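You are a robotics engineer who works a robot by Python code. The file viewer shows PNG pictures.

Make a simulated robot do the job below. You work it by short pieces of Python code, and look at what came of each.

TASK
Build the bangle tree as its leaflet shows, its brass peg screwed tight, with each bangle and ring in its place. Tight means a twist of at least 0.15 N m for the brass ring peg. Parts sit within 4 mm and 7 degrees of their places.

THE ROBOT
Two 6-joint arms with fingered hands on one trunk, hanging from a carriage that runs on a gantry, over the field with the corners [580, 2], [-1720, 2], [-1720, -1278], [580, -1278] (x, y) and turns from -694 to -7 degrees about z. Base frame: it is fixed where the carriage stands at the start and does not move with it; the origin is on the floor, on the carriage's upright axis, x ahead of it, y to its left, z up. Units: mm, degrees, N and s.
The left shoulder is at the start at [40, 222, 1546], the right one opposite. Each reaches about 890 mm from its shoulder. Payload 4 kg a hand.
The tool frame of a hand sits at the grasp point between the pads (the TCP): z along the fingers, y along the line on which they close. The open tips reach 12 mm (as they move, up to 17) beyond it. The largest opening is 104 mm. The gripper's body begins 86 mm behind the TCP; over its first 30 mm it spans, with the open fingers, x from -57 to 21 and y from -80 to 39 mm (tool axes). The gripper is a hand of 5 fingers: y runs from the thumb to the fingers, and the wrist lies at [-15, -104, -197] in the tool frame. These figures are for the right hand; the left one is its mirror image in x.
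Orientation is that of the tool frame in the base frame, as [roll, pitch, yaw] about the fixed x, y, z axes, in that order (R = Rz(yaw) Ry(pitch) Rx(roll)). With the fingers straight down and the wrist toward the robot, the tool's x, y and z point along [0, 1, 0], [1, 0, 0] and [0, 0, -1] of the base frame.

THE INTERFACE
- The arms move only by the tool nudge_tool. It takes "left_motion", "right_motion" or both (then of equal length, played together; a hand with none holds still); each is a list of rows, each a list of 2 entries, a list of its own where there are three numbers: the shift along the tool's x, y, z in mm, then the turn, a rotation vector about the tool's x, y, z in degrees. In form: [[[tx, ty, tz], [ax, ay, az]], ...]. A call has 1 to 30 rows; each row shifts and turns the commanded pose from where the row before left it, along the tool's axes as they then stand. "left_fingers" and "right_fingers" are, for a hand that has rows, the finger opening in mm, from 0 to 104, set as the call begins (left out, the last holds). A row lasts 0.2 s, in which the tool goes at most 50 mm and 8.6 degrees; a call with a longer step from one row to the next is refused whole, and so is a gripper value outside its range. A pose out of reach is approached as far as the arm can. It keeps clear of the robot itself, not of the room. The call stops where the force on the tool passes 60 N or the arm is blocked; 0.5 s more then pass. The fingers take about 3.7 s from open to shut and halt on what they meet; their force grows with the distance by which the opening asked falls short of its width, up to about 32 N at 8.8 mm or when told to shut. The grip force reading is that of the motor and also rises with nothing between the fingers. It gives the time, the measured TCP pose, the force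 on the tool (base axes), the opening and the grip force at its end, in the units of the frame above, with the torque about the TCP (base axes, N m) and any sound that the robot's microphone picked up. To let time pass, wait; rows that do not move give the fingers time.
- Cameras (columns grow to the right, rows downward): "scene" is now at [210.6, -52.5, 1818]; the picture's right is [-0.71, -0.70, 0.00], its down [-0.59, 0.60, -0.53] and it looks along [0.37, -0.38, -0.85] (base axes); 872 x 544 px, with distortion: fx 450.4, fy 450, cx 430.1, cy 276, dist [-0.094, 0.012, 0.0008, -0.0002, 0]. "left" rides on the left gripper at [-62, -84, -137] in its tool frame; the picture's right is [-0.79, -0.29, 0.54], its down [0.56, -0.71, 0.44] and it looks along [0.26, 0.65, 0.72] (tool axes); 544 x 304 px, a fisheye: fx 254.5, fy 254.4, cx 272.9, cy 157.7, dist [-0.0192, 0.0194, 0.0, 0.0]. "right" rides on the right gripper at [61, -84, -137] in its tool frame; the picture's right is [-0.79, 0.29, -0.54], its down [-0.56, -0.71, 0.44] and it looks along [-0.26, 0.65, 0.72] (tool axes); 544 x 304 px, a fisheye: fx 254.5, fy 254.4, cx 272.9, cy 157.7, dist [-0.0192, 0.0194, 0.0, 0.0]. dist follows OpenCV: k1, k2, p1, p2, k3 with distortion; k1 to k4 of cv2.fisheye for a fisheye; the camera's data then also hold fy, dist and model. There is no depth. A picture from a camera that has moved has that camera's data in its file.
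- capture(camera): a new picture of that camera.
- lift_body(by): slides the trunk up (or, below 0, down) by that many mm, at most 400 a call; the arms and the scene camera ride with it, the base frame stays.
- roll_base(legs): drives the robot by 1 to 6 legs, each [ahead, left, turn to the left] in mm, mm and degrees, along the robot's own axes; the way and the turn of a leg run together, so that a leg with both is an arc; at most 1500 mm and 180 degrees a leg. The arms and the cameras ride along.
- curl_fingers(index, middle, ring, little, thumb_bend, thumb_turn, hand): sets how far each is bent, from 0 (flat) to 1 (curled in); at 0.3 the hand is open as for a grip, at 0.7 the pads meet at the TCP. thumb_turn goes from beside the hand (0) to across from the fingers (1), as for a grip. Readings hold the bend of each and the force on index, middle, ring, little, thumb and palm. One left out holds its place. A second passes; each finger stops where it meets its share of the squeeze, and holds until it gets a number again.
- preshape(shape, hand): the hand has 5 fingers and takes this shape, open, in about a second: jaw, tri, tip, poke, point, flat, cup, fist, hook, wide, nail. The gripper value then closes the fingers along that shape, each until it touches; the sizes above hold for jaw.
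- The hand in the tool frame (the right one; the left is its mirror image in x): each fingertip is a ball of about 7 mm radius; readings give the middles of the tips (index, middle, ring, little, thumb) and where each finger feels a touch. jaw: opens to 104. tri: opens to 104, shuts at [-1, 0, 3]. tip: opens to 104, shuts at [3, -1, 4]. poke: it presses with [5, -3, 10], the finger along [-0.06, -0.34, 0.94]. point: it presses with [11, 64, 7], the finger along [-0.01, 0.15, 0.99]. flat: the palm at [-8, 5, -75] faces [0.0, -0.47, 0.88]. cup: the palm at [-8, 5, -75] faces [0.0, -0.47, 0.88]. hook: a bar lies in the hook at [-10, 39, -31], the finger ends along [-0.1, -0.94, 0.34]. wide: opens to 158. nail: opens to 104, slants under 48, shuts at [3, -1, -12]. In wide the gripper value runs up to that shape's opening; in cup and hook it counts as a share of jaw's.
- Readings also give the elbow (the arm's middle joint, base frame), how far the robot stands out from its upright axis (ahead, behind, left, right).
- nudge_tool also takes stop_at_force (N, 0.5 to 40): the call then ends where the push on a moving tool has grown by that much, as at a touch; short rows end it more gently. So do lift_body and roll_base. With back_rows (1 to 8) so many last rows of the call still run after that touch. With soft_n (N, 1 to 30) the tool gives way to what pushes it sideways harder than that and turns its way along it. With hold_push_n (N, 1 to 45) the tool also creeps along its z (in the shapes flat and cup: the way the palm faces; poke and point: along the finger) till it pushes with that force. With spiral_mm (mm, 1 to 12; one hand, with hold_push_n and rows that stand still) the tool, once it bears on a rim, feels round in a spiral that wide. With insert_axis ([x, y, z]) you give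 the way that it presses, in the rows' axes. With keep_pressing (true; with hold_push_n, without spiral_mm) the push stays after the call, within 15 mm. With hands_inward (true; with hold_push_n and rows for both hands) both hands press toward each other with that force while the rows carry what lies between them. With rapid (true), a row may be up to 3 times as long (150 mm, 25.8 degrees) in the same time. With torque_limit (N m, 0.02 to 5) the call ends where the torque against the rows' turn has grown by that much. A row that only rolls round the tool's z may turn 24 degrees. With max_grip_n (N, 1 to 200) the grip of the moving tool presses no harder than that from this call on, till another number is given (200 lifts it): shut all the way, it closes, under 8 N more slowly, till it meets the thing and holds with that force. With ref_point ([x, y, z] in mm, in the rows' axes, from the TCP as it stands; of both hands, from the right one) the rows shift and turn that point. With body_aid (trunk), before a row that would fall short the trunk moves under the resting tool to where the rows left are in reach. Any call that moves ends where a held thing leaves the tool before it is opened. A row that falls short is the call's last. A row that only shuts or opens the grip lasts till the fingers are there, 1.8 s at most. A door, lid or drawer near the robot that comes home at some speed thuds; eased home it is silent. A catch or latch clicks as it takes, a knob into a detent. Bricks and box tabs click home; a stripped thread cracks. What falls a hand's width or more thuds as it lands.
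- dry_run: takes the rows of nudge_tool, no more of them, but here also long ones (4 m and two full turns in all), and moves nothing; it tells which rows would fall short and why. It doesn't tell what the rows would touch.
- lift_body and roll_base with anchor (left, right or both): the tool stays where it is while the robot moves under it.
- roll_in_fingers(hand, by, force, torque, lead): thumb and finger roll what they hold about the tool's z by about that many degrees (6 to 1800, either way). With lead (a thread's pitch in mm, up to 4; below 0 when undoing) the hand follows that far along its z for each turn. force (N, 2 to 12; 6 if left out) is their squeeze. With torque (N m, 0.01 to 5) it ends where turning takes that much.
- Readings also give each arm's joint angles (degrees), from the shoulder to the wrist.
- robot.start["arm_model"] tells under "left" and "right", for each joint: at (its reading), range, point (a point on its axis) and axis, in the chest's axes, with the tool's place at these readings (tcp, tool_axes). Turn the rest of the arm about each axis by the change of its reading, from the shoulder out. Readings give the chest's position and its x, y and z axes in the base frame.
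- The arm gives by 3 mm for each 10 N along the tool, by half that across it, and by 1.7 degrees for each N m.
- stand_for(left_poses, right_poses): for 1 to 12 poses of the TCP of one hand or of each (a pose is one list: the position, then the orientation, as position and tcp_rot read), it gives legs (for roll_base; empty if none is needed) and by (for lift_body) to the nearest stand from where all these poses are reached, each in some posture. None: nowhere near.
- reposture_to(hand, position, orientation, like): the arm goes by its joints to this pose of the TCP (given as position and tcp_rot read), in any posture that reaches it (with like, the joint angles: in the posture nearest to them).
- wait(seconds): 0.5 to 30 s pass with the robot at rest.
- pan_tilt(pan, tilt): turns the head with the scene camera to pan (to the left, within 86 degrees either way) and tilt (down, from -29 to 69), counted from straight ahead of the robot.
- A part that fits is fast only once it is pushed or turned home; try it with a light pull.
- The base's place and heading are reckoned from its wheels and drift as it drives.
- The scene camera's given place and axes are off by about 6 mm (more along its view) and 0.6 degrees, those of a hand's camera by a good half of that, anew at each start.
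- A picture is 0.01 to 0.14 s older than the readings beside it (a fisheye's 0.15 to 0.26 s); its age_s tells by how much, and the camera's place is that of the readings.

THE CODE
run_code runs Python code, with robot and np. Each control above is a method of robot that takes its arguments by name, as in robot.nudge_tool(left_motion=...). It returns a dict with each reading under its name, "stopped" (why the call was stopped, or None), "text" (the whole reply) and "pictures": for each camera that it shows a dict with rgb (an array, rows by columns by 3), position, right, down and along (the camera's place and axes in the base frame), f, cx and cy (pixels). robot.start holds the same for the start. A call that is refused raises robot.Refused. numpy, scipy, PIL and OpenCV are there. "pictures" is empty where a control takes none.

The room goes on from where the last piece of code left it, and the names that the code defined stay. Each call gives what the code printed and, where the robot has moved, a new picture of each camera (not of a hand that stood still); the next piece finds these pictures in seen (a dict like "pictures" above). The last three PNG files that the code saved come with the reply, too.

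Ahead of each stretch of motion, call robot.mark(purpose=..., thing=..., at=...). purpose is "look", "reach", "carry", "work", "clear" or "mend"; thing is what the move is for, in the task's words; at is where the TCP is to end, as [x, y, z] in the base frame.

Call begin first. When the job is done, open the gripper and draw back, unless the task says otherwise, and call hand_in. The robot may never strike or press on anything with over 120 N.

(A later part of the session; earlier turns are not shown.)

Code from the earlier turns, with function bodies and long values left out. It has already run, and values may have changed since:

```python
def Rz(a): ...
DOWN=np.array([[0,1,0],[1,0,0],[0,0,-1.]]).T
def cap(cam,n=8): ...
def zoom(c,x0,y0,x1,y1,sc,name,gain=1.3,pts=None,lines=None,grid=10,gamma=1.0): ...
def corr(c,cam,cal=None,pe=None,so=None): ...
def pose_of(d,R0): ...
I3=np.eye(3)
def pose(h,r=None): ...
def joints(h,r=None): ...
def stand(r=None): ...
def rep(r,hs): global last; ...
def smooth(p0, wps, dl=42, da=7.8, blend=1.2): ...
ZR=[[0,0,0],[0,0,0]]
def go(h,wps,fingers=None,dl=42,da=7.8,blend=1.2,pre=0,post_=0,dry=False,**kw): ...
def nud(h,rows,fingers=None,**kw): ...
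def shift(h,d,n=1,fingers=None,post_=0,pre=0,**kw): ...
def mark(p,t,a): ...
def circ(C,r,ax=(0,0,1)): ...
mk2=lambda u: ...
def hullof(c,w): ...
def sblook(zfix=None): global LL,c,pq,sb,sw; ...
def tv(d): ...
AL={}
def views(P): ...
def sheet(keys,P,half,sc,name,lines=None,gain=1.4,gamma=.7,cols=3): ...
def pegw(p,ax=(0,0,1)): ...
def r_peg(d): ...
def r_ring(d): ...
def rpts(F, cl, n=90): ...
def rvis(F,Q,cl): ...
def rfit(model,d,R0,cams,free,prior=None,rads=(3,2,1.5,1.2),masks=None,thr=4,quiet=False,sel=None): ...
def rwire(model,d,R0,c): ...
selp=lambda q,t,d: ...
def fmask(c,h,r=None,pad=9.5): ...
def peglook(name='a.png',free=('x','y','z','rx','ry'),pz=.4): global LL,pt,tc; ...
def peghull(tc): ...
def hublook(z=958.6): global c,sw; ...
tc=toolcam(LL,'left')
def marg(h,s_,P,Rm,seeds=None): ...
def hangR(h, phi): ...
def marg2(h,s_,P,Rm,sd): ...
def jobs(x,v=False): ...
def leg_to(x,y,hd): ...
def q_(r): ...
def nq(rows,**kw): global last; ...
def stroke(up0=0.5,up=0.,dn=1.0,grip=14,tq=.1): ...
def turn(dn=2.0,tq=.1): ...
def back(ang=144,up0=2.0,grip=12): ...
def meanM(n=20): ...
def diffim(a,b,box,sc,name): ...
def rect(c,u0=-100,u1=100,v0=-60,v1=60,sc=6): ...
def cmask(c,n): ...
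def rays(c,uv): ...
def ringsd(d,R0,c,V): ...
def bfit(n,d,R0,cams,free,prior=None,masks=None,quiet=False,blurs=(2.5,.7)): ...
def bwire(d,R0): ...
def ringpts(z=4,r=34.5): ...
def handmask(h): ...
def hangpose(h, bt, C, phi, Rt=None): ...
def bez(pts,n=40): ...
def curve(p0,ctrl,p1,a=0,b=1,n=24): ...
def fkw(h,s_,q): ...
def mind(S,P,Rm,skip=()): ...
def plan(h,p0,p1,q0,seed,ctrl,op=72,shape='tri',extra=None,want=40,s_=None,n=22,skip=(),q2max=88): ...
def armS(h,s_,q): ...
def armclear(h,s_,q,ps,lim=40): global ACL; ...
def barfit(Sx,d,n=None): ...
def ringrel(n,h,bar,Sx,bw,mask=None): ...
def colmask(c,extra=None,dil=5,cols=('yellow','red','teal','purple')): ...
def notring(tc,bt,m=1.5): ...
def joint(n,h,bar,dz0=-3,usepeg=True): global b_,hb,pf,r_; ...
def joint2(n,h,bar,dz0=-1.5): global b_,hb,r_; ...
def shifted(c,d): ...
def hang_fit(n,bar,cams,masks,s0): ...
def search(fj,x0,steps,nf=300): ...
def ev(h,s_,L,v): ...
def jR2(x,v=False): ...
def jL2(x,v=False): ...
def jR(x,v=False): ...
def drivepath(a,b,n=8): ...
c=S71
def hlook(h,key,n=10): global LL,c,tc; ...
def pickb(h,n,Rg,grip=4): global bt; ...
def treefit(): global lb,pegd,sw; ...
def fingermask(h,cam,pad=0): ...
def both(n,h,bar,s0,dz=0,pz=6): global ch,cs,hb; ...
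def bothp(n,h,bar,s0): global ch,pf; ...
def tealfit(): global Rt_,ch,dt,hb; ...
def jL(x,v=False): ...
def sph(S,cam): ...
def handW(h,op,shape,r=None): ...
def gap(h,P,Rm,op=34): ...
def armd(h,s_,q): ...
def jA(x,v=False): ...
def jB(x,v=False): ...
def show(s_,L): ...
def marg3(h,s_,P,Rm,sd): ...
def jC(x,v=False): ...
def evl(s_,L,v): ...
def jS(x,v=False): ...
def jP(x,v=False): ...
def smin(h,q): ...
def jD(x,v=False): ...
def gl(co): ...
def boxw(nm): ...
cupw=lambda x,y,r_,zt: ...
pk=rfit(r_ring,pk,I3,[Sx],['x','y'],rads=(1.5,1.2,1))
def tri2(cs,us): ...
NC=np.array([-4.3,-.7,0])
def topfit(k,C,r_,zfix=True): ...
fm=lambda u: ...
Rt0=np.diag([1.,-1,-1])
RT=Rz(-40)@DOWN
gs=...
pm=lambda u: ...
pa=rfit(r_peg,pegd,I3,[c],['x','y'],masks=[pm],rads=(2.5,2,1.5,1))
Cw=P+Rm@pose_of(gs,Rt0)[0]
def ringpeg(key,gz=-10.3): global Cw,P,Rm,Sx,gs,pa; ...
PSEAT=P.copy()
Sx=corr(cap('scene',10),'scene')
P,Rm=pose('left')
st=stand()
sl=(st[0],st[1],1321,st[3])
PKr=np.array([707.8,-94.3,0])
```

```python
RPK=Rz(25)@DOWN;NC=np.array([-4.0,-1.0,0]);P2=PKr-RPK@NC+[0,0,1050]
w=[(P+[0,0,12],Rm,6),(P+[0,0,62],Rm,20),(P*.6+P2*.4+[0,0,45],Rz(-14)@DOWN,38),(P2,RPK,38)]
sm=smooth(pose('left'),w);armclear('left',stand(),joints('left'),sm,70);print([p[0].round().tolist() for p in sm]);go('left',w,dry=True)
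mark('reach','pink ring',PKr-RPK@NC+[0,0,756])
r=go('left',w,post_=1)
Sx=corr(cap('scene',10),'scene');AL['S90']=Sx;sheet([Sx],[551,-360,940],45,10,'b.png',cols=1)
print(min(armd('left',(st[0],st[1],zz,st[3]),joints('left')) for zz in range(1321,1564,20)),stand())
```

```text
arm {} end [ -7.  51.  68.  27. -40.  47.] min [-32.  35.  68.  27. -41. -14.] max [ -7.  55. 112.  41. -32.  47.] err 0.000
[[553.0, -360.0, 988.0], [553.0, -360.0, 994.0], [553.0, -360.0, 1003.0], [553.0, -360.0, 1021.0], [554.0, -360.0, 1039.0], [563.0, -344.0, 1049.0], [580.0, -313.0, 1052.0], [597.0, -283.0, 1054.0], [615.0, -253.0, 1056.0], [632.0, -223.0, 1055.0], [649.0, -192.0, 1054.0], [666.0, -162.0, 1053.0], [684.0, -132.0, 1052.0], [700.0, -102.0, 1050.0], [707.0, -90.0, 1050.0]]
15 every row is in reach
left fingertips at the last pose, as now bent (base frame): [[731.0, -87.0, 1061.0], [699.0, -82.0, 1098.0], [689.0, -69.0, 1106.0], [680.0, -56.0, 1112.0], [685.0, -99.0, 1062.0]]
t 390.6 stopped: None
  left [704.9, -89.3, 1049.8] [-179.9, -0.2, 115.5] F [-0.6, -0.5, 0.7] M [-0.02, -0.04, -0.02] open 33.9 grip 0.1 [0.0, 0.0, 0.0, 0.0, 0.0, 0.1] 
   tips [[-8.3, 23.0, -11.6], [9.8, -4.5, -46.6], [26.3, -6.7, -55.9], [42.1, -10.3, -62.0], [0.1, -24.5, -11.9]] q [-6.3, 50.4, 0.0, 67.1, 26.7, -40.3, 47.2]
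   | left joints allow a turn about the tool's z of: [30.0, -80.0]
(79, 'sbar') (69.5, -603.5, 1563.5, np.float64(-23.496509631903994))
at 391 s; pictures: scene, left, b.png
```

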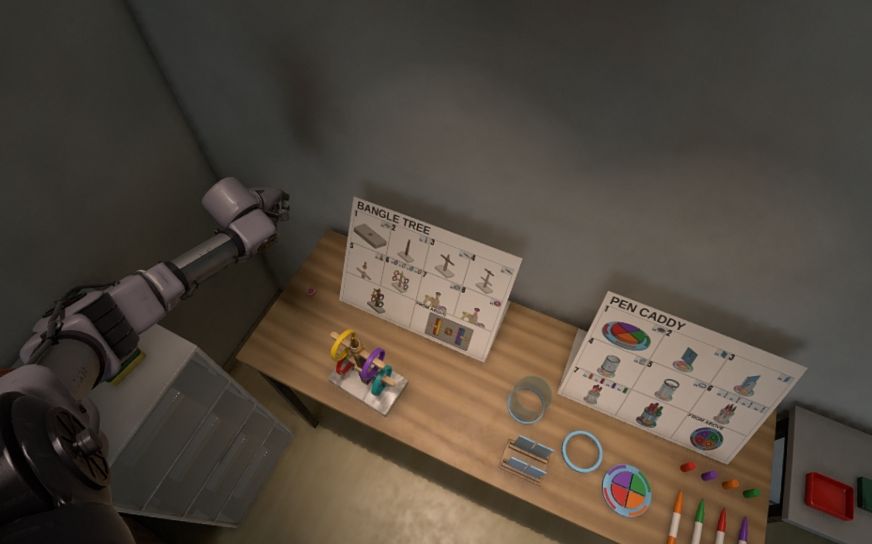

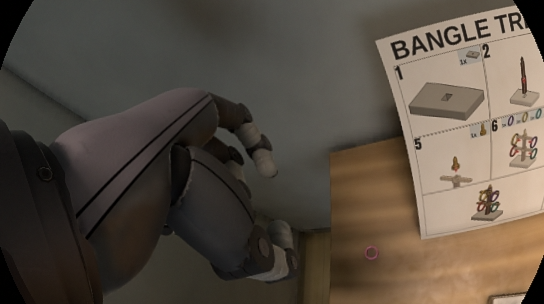

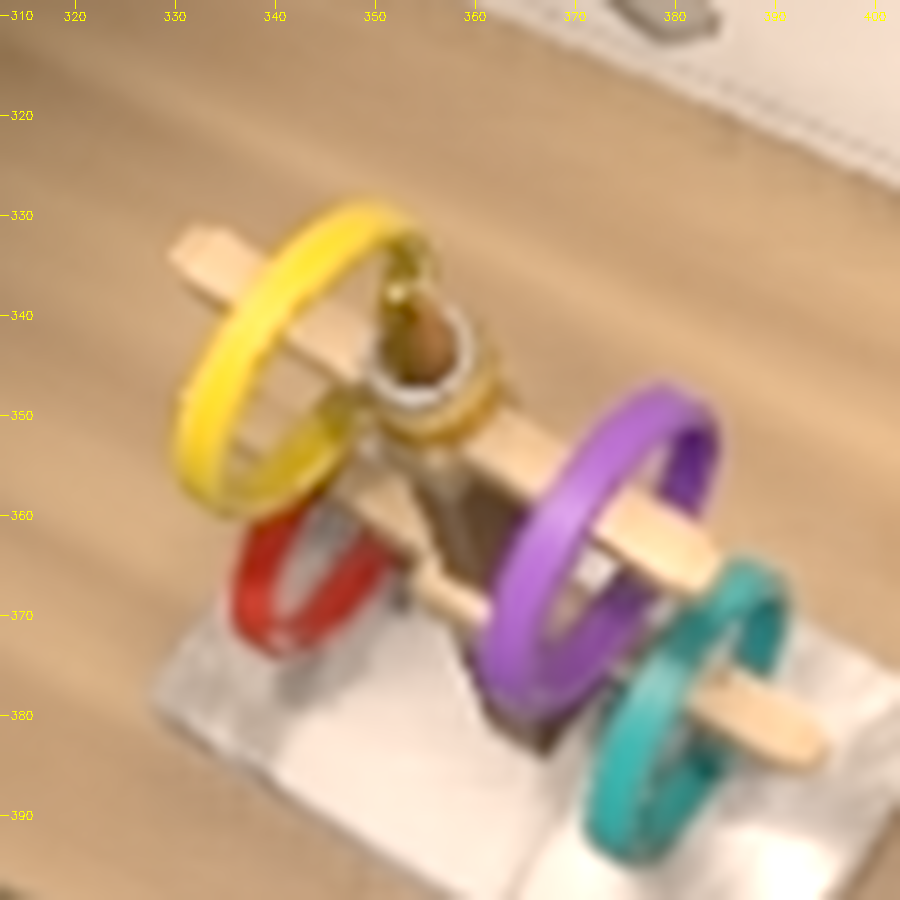

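```python
hlook('left','L90')
r=rep(robot.lift_body(by=-250),['left']);print(stand())
hlook('left','L91');Sx=corr(cap('scene',10),'scene');AL['S91']=Sx;P,Rm=pose('left')
zoom(c,255,170,345,260,10,'a.png',gain=1.6,gamma=.8,lines=rwire(r_ring,pk,I3,c))
```

```text
t 394.2 stopped: None
  left [705.8, -89.7, 799.6] [-180.0, -0.2, 115.5] F [-0.1, 0.0, 0.3] M [-0.01, 0.01, -0.01] open 33.9 grip 0.1 [0.0, 0.0, 0.1, 0.0, 0.0, 0.1] 
   tips [[-8.3, 23.0, -11.6], [9.8, -4.5, -46.6], [26.3, -6.7, -55.9], [42.1, -10.3, -62.0], [0.1, -24.5, -11.9]] q [-6.2, 50.2, 0.0, 67.1, 26.4, -40.3, 47.2]
(69.9, -604.3, 1315.2, np.float64(-23.496509631903994))
at 394 s; pictures: scene, right, left, a.png
```

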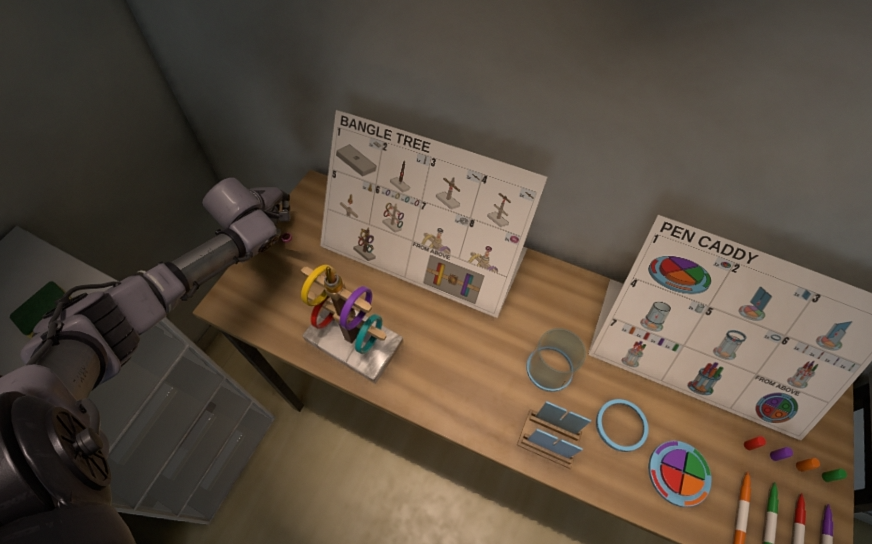

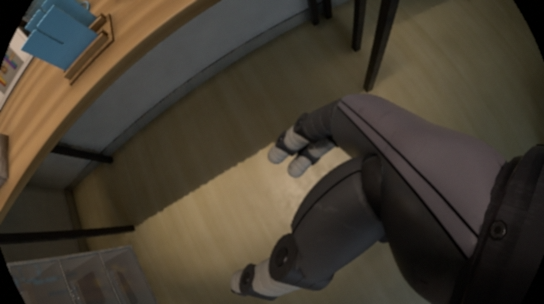

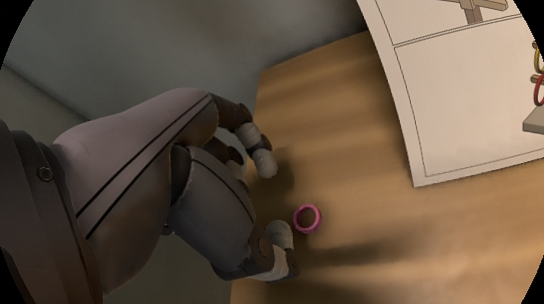

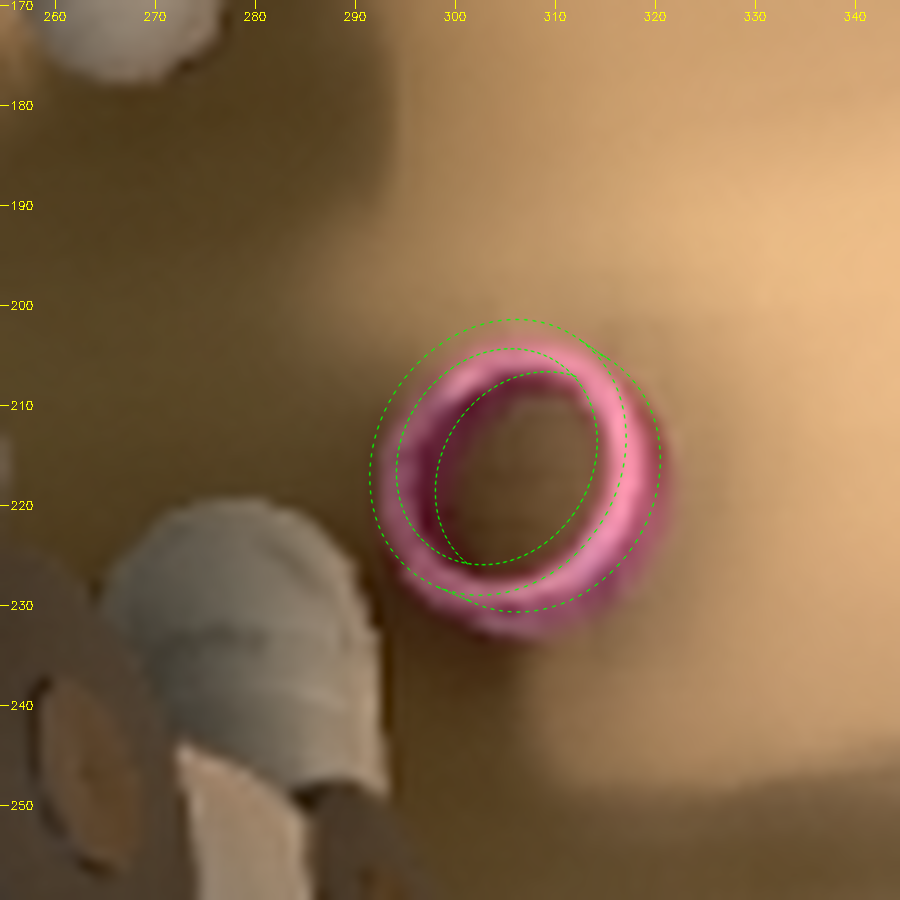

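```python
k1=rfit(r_ring,dict(pk,x=706,y=-95,z=765.3),I3,[c],['x','y'],rads=(2,1.5,1.2,1),thr=3)
k2=rfit(r_ring,k1,I3,[c,AL['L90']],['x','y','z','h','ro','ri'],rads=(2,1.5,1.2,1),thr=3)
k3=rfit(r_ring,dict(k1,h=6.4,ro=11.09,ri=8.68),I3,[c],['x','y','z'],rads=(1.5,1.2,1),thr=3)
for k in (k1,k2,k3):print(Rm.T@(pose_of(k,I3)[0]-P))
sheet([c,AL['L90']],[706,-95,765],24,12,'a.png',lines=rwire(r_ring,k2,I3,c),cols=2)
```

```text
{'x': 705.93, 'y': -94.87} n [254] mad 0.23
{'x': 708.03, 'y': -91.64, 'z': 758.63, 'h': 6.34, 'ro': 11.16, 'ri': 8.83} n [254, 188] mad 0.25
{'x': 707.23, 'y': -92.89, 'z': 761.16} n [253] mad 0.14
[-4.84 -2.11 34.28]
[-2.86  1.18 40.96]
[-3.63 -0.08 38.43]
at 394 s; pictures: a.png
```

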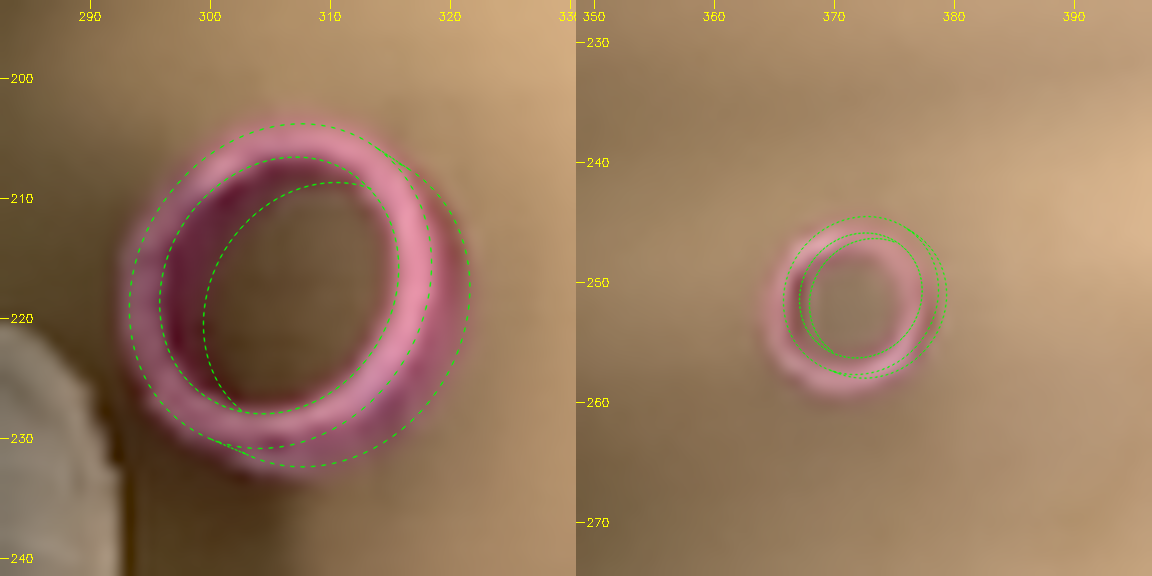

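```python
Pg=np.array([P[0],P[1],761.])+Rm@[-.4,-.3,0]
r=go('left',[(Pg+[0,0,14],Rm,16),(Pg,Rm,9)],post_=2)
hlook('left','L92');P,Rm=pose('left')
k1=rfit(r_ring,dict(k3,x=706.2,y=-94.5,z=764.6),I3,[c],['x','y'],rads=(2.5,1.5,1.2,1),thr=3)
k2=rfit(r_ring,k1,I3,[c],['x','y','z'],rads=(1.5,1.2,1),thr=3)
k4=rfit(r_ring,k1,I3,[c,AL['L91']],['x','y','z'],rads=(1.5,1.2,1),thr=3)
for k in (k1,k2,k4):print(Rm.T@(pose_of(k,I3)[0]-P))
sheet([c],[706,-95,768],50,8,'a.png',lines=rwire(r_ring,k1,I3,c),cols=1,gain=2)
```

```text
t 395.9 stopped: None
  left [706.5, -90.3, 761.7] [179.9, -0.2, 115.4] F [-0.4, -0.2, 0.6] M [-0.02, 0.0, -0.01] open 33.9 grip 0.1 [0.0, 0.0, 0.0, 0.0, 0.1, 0.0] 
   tips [[-8.3, 23.0, -11.6], [9.8, -4.5, -46.6], [26.3, -6.7, -55.9], [42.1, -10.3, -62.0], [0.1, -24.5, -11.9]] q [0.2, 44.7, 0.0, 57.0, 24.2, -35.7, 40.9]
   | left_mean force: [0.22, 0.13, -0.51]
   | right_mean force: [-0.03, 0.22, 0.07]
   | left joints allow a turn about the tool's z of: [20.0, -70.0]
{'x': 707.12, 'y': -93.78} n [241] mad 0.26
{'x': 708.23, 'y': -92.24, 'z': 762.17} n [232] mad 0.21
{'x': 705.95, 'y': -95.25, 'z': 766.62} n [223, 222] mad 0.29
[-3.4  -0.93 -2.91]
[-2.49  0.73 -0.48]
[-4.22 -2.61 -4.94]
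at 396 s; pictures: scene, left, a.png
```

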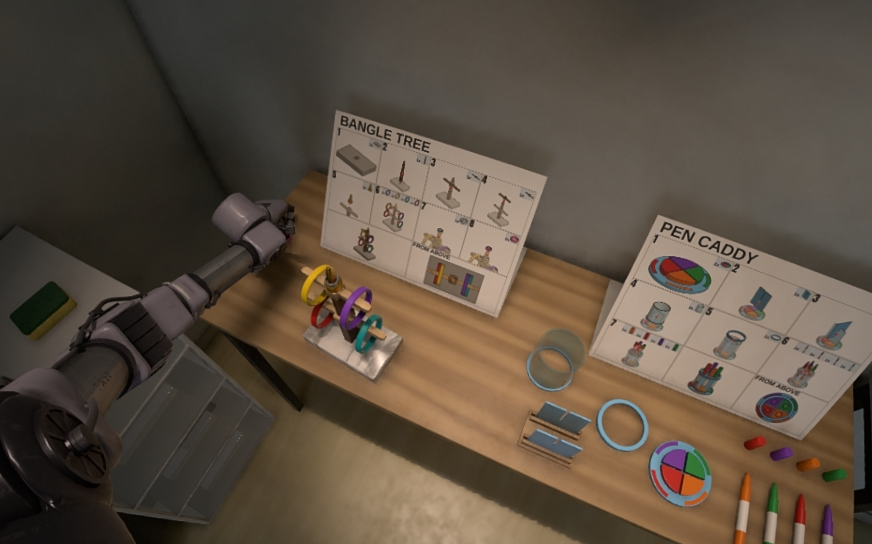

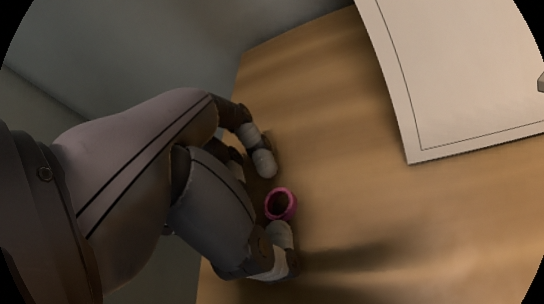

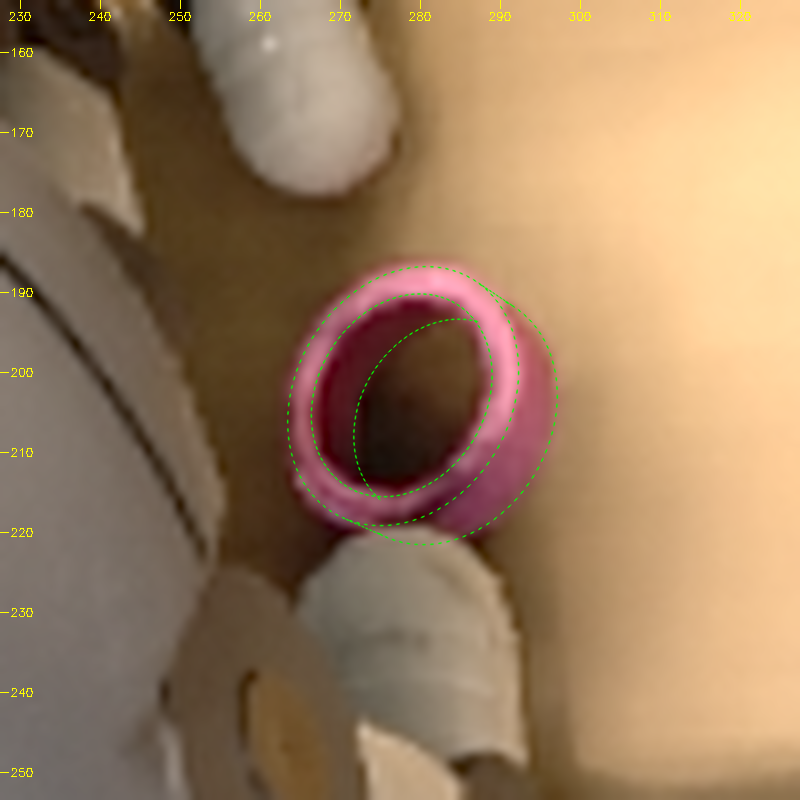

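```python
r=nud('left',[[[.2,-.2,1.5],[0,0,0]]]+[ZR]*4,hold_push_n=3)
ff=r['left_finger forces']
if ff[0]+ff[4]>1.0 and min(ff[0],ff[4])>.15:
    r=nud('left',[ZR]*4,fingers=0,hold_push_n=3,max_grip_n=5)
hlook('left','L93')
zoom(c,225,140,325,250,8,'a.png',gain=2,gamma=.7)
```

```text
t 397.1 stopped: None
  left [706.1, -90.2, 756.5] [179.9, -0.2, 115.4] F [-1.4, -0.4, 1.9] M [-0.02, 0.02, 0.02] open 34.2 grip 0.2 [0.0, 0.1, 0.0, 0.1, 3.0, 0.0] 
   tips [[-8.3, 23.0, -11.6], [9.8, -4.5, -46.6], [26.3, -6.7, -55.9], [42.1, -10.3, -62.0], [0.5, -24.7, -12.9]] q [1.4, 43.8, 0.0, 55.0, 24.0, -34.7, 39.7]
   | left_mean force: [-0.15, 0.22, 0.99]
   | left_touch: [-, -, -, -, [-4.2, -19.3, -5.5]]
   | right_mean force: [0.01, -0.07, 0.0]
   | left joints allow a turn about the tool's z of: [20.0, -60.0]
at 397 s; pictures: scene, left, a.png
```

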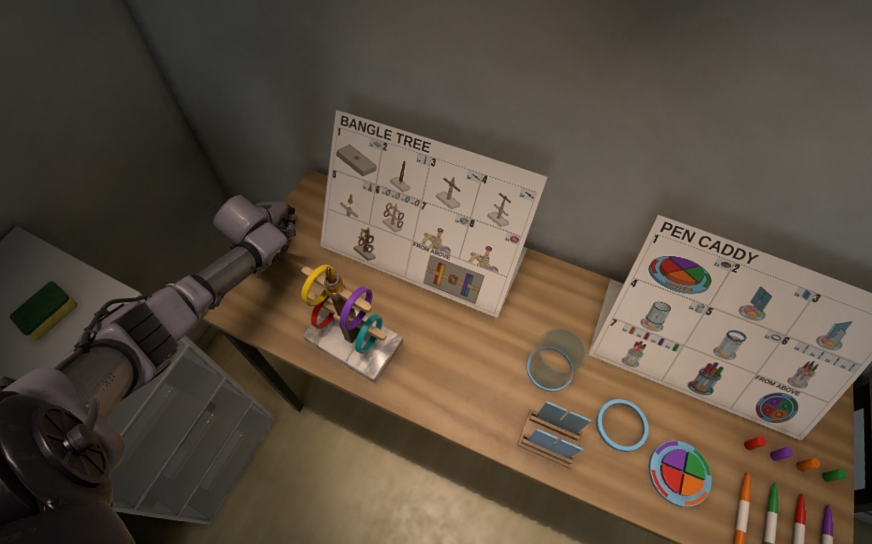

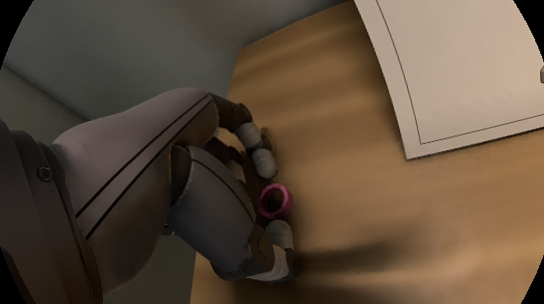

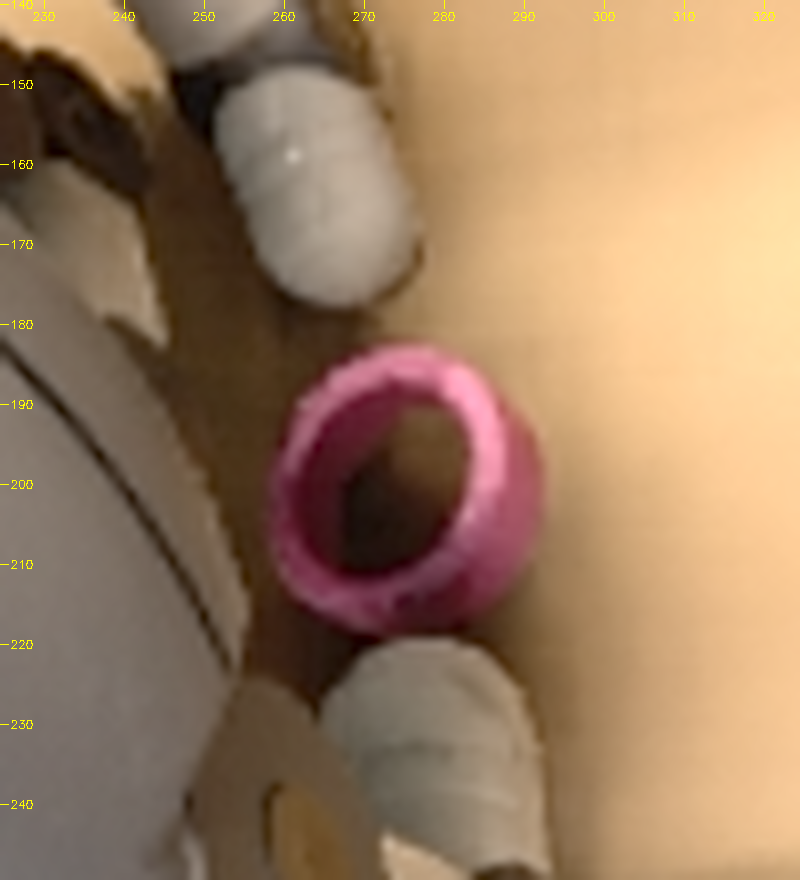

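```python
r=nud('left',[ZR]*4,fingers=0,hold_push_n=3,max_grip_n=5)
hlook('left','L94');zoom(c,225,140,325,250,8,'a.png',gain=2,gamma=.7)
if 13<r['left_opening']<23 and min(r['left_finger forces'][0],r['left_finger forces'][4])>2.5:
    mark('carry','pink ring',PSEAT+[0,0,7])
    r=shift('left',[0,0,40],5,post_=2)
    hlook('left','L95')
    gs=rfit(r_ring,dict(gs,z=-10.),Rt0,[tc],['x','y','rx','ry'],prior=dict(rx=8,ry=8),masks=[fm],rads=(2.5,1.5,1.2,1))
    zoom(tc,235,160,315,240,10,'b.png',gain=2,gamma=.8,lines=rwire(r_ring,gs,Rt0,tc))
```

```text
t 399.1 stopped: None
  left [707.6, -89.8, 755.6] [179.9, -0.2, 115.4] F [-1.1, -0.7, 6.3] M [-0.04, 0.03, 0.01] open 17.3 grip 5.1 [6.0, 0.1, 0.0, 0.0, 8.8, 0.0] 
   tips [[-7.2, 13.3, -10.9], [9.4, -3.4, -55.9], [26.9, -6.5, -63.1], [41.6, -7.6, -69.6], [-0.1, -19.3, -13.4]] q [1.5, 43.7, 0.0, 54.7, 24.0, -34.5, 39.5]
   | left_mean force: [0.08, 0.05, 3.08]
   | left_touch: [[-6.6, 9.0, -10.2], -, -, -, [-3.5, -14.3, -9.9]]
   | right_mean force: [-0.04, 0.16, 0.06]
   | left joints allow a turn about the tool's z of: [20.0, -60.0]
t 400.6 stopped: None
  left [706.5, -90.5, 793.2] [179.9, -0.2, 115.5] F [-1.3, 0.2, -0.8] M [0.0, 0.0, -0.02] open 16.6 grip 5.2 [3.9, 0.0, 0.1, 0.0, 3.9, 0.1] 
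   tips [[-7.2, 13.3, -10.9], [10.3, -3.7, -57.1], [27.6, -6.0, -63.6], [42.2, -7.0, -69.0], [0.2, -19.3, -12.6]] q [-5.0, 49.0, 0.0, 65.4, 25.7, -39.6, 46.1]
   | left_mean force: [-0.17, 0.36, -0.36]
   | left_touch: [[-7.2, 8.2, -11.8], -, -, -, [-0.4, -13.5, -13.2]]
   | right_mean force: [-0.29, -0.18, 0.12]
   | left joints allow a turn about the tool's z of: [30.0, -80.0]
{'x': -3.4, 'y': -2.08, 'rx': 0.11, 'ry': -1.76} n [161] mad 0.14
at 401 s; pictures: scene, left, a.png, b.png
```

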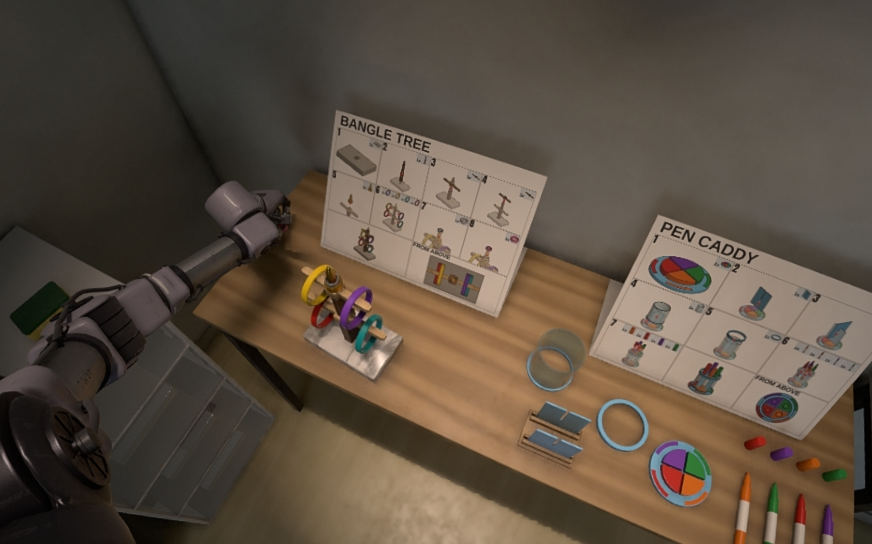

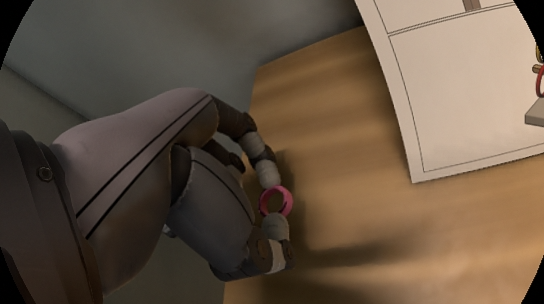

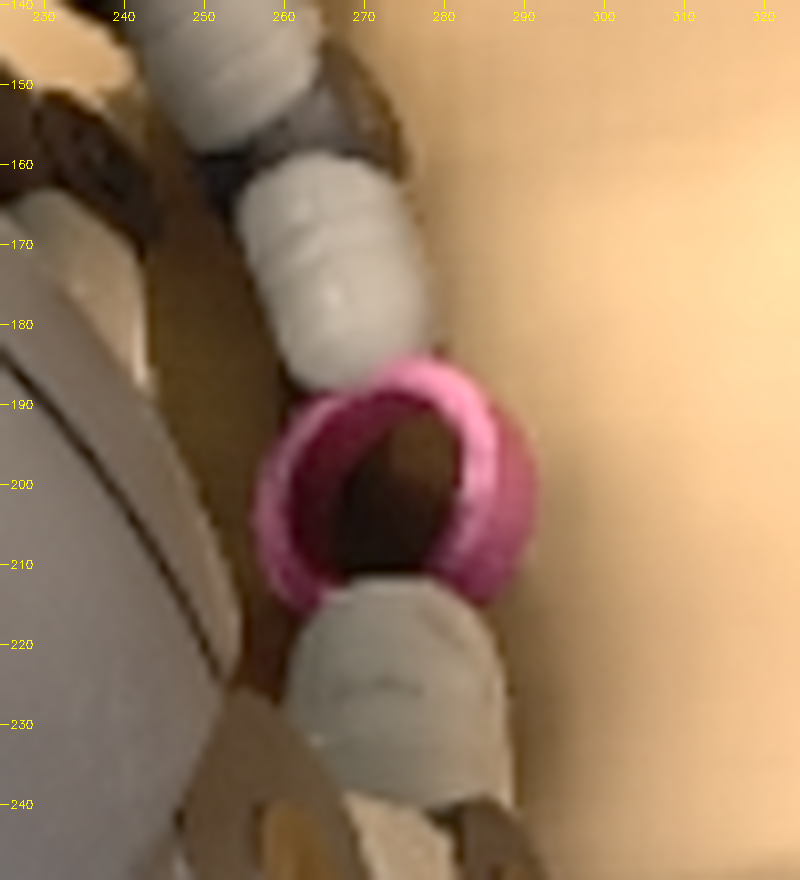

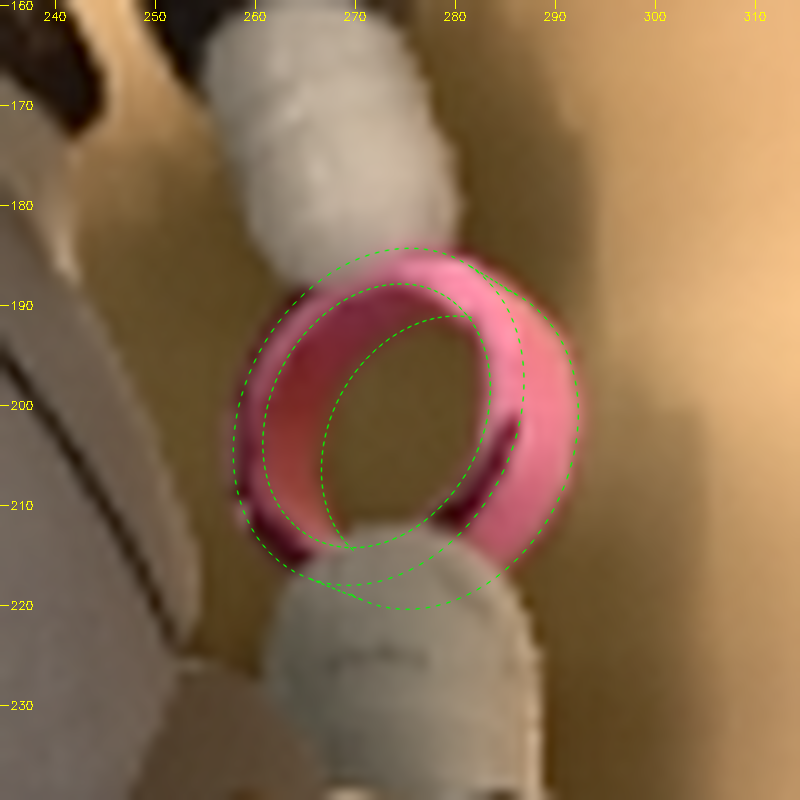

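```python
r=rep(robot.lift_body(by=250),['left'])
if not r['stopped']:
    P,Rm=pose('left');P1=np.array([550.3,-361.6,1047])-RT@pose_of(gs,Rt0)[0];print(P1)
    w=[(P*.5+P1*.5+[0,0,16],Rz(-10)@DOWN,36),(P*.1+P1*.9+[0,0,13],Rz(-38)@DOWN,34),(P1,RT,16)]
    r=go('left',w,post_=2)
    ringpeg('96',-10.)
```

```text
t 404.2 stopped: None
  left [705.8, -91.8, 1042.8] [179.9, -0.2, 115.5] F [-0.4, 0.4, 0.2] M [-0.02, -0.02, 0.0] open 16.6 grip 5.2 [3.9, 0.1, 0.0, 0.0, 3.8, 0.0] 
   tips [[-7.2, 13.3, -10.9], [10.3, -3.7, -57.1], [27.6, -6.0, -63.6], [42.2, -7.0, -69.0], [0.2, -19.3, -12.6]] q [-4.9, 49.0, 0.0, 65.3, 25.7, -39.5, 46.0]
   | left_touch: [[-6.8, 8.2, -11.8], -, -, -, [0.0, -13.1, -12.7]]
[ 554.08 -360.33 1037.  ]
t 407.3 stopped: None
  left [552.8, -357.1, 1039.6] [-180.0, 0.1, 49.7] F [0.2, 0.2, -0.1] M [0.02, 0.02, 0.0] open 16.7 grip 5.2 [4.6, 0.0, 0.0, 0.0, 4.5, 0.1] 
   tips [[-7.2, 13.3, -10.9], [10.3, -3.7, -57.1], [27.6, -6.0, -63.6], [42.2, -7.0, -69.0], [-0.2, -18.7, -13.2]] q [-29.1, 43.4, 0.0, 110.8, 40.5, -39.9, -3.6]
   | left_mean force: [-0.23, 0.03, -0.16]
   | left_touch: [[-7.2, 8.0, -12.1], -, -, -, [0.6, -12.8, -12.6]]
   | right_mean force: [-0.07, -0.4, 0.08]
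   | left joints allow a turn about the tool's z of: [110.0, -150.0]
{'x': -3.08, 'y': -1.5, 'rx': 1.0, 'ry': 0.9} n [171] mad 0.13
{'x': 551.69, 'y': -360.35} n [208] mad 0.24
ring [ 549.67 -358.47 1049.61]
at 407 s; pictures: scene, right, left, a.png, b.png
```

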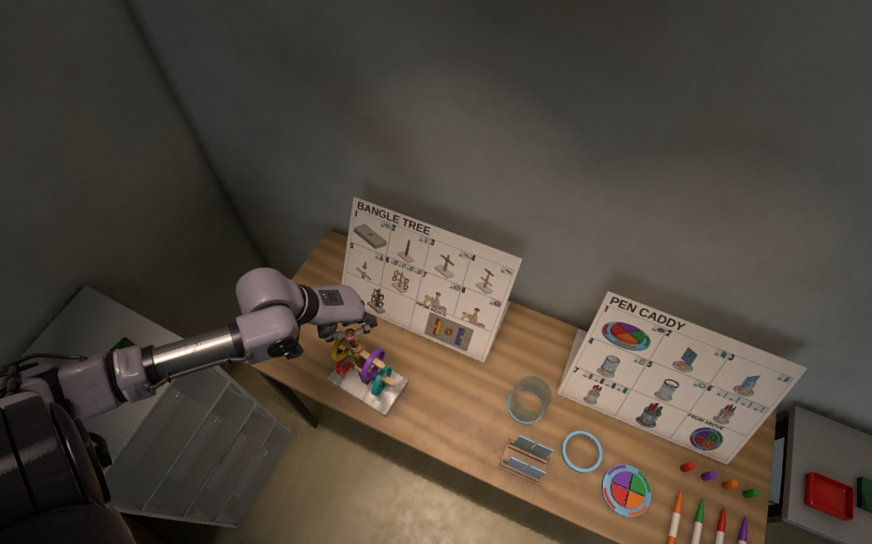

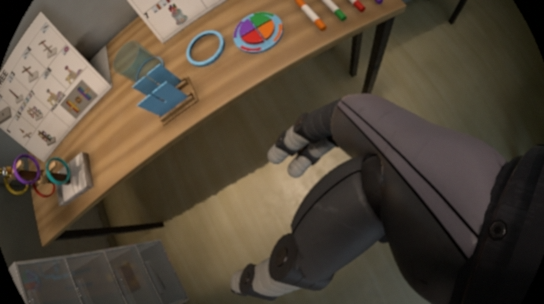

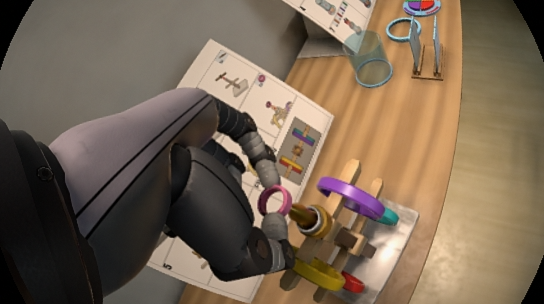

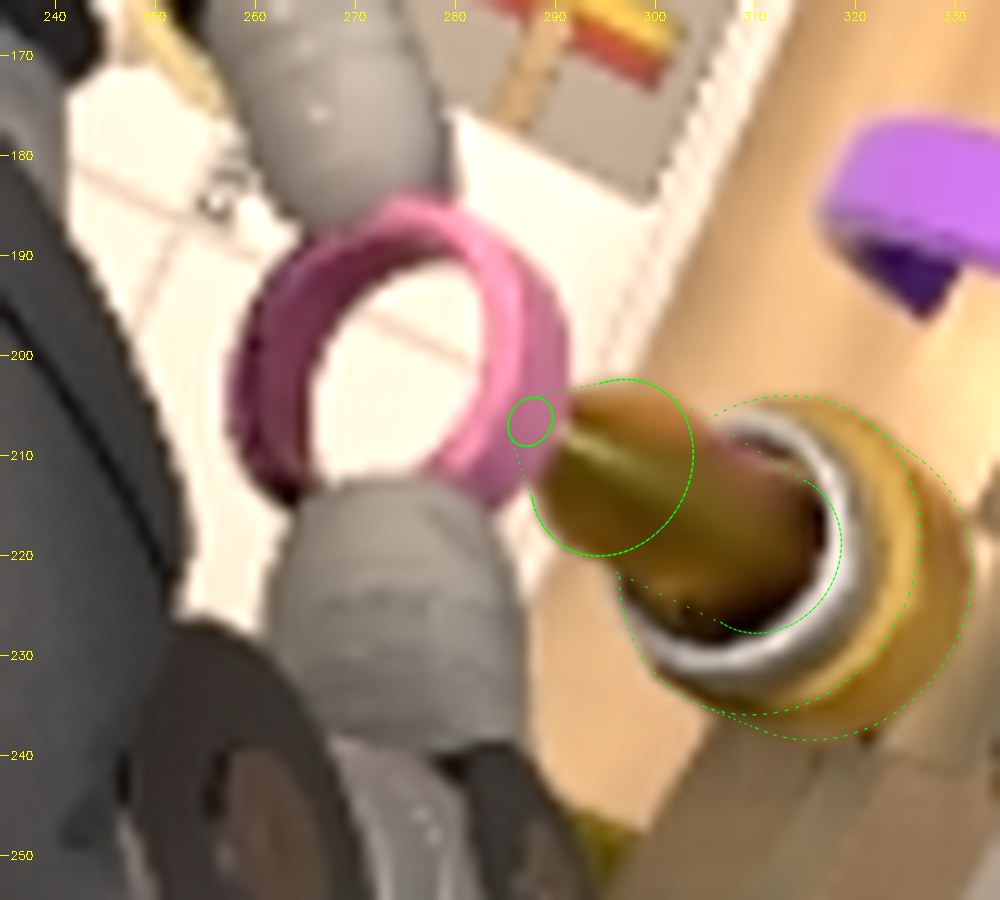

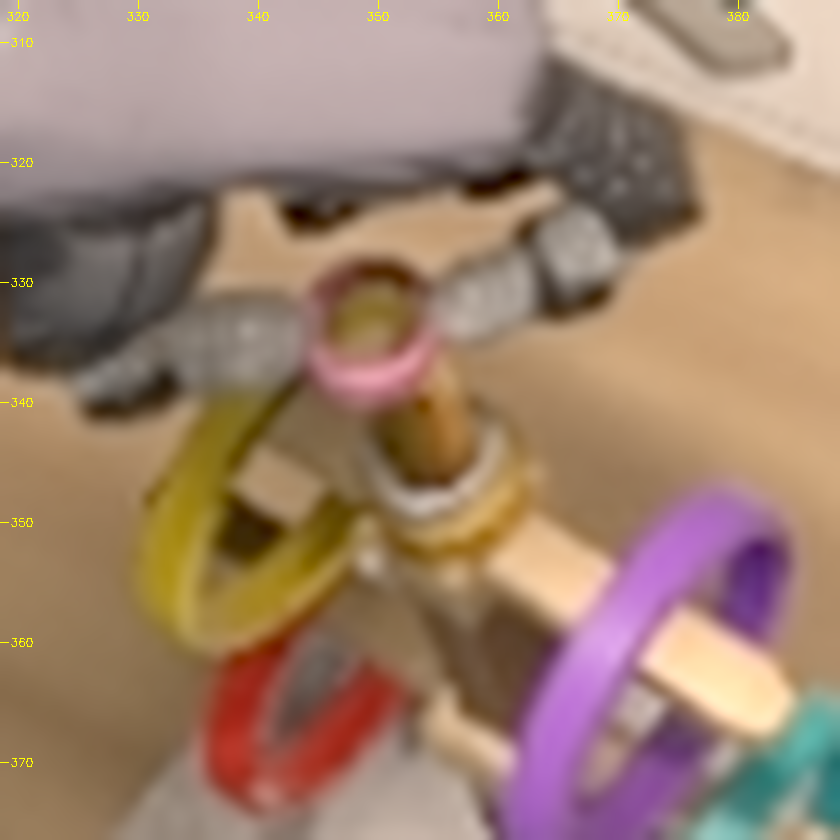

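```python
r=go('left',[(P+[1.7,-2.0,-9],Rm,8),(P+[1.7,-2.0,-25],Rm,8)],post_=2)
ringpeg('97',-10.)
```

```text
t 408.8 stopped: None
  left [554.4, -359.9, 1014.6] [-180.0, 0.1, 49.7] F [0.7, 0.8, 0.1] M [-0.01, -0.02, 0.04] open 16.7 grip 5.4 [4.5, 0.0, 0.0, 0.1, 4.5, 0.0] 
   tips [[-7.2, 13.3, -10.9], [10.3, -3.7, -57.1], [27.6, -6.0, -63.6], [42.2, -7.0, -69.0], [-0.2, -18.7, -13.2]] q [-26.1, 38.5, 0.0, 106.4, 41.2, -40.5, -9.7]
   | left_mean force: [-0.63, 0.08, 0.13]
   | left_touch: [[-7.3, 7.9, -11.8], -, -, -, [-0.4, -13.1, -13.4]]
   | right_mean force: [0.21, 0.47, -0.11]
   | left joints allow a turn about the tool's z of: [110.0, -160.0]
{'x': -3.08, 'y': -1.49, 'rx': 1.05, 'ry': 0.99} n [165] mad 0.24
{'x': 551.92, 'y': -361.08} n [137] mad 0.23
ring [ 551.28 -361.27 1024.61]
at 409 s; pictures: scene, left, a.png, b.png
```

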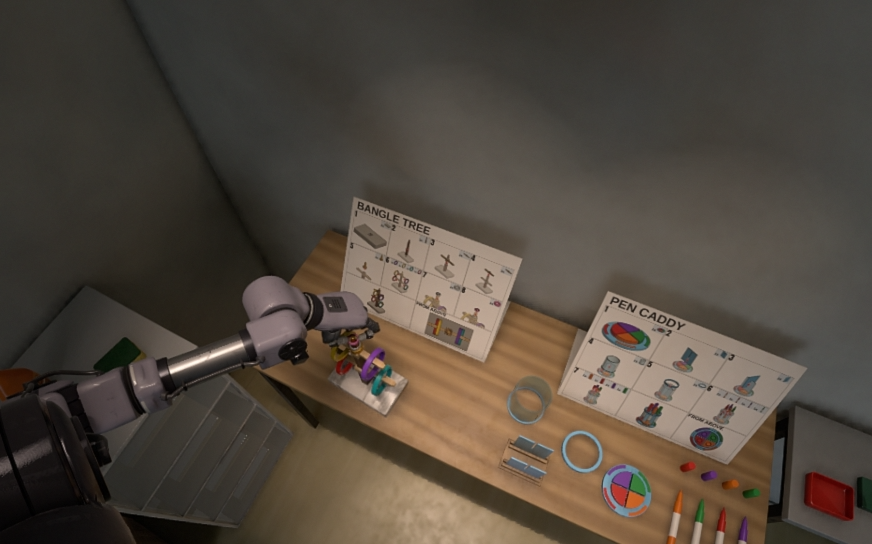

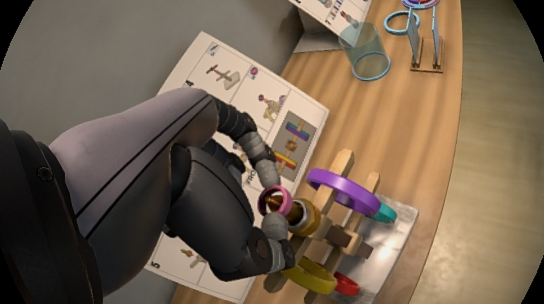

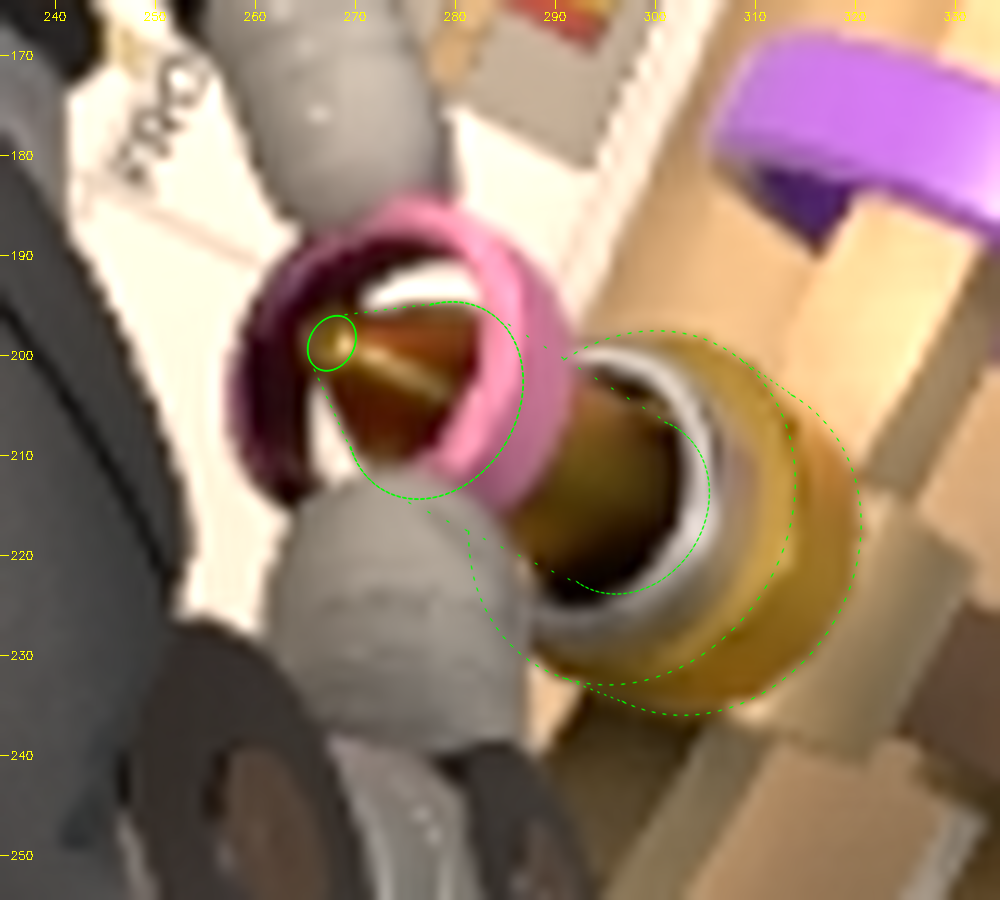

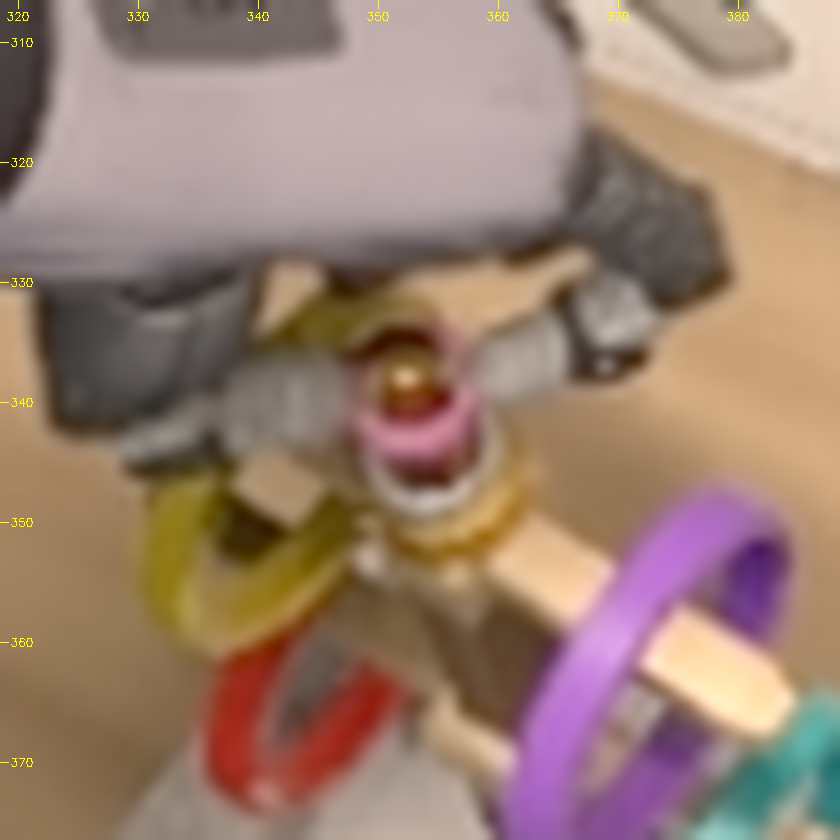

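```python
r=go('left',[(P+[.3,-.1,-4],Rm,5),(P+[.3,-.1,-15],Rm,5),(P+[.3,-.1,-22],Rm,2.5)],post_=2,stop_at_force=1.8)
ringpeg('98',-10.)
```

```text
t 411.0 stopped: None
  left [555.3, -360.8, 992.3] [179.9, 0.1, 49.7] F [-1.0, -0.3, 2.2] M [-0.02, 0.03, 0.04] open 16.9 grip 5.1 [4.7, 0.0, 0.1, 0.1, 4.8, 0.1] 
   tips [[-7.2, 13.3, -10.9], [10.3, -3.7, -57.1], [27.6, -6.0, -63.6], [42.2, -7.0, -69.0], [-0.2, -18.7, -13.2]] q [-24.0, 35.3, 0.0, 102.4, 42.1, -40.0, -14.5]
   | left_mean force: [0.03, 0.28, 1.15]
   | left_touch: [[-7.2, 8.4, -11.9], -, -, -, [0.1, -13.5, -13.3]]
   | right_mean force: [0.02, 0.39, 0.57]
   | left joints allow a turn about the tool's z of: [120.0, -170.0]
{'x': -2.89, 'y': -0.83, 'rx': -1.35, 'ry': 0.61} n [129] mad 0.15
{'x': 552.25, 'y': -362.19} n [202] mad 0.17
ring [ 552.79 -362.45 1002.3 ]
at 411 s; pictures: scene, left, a.png, b.png
```

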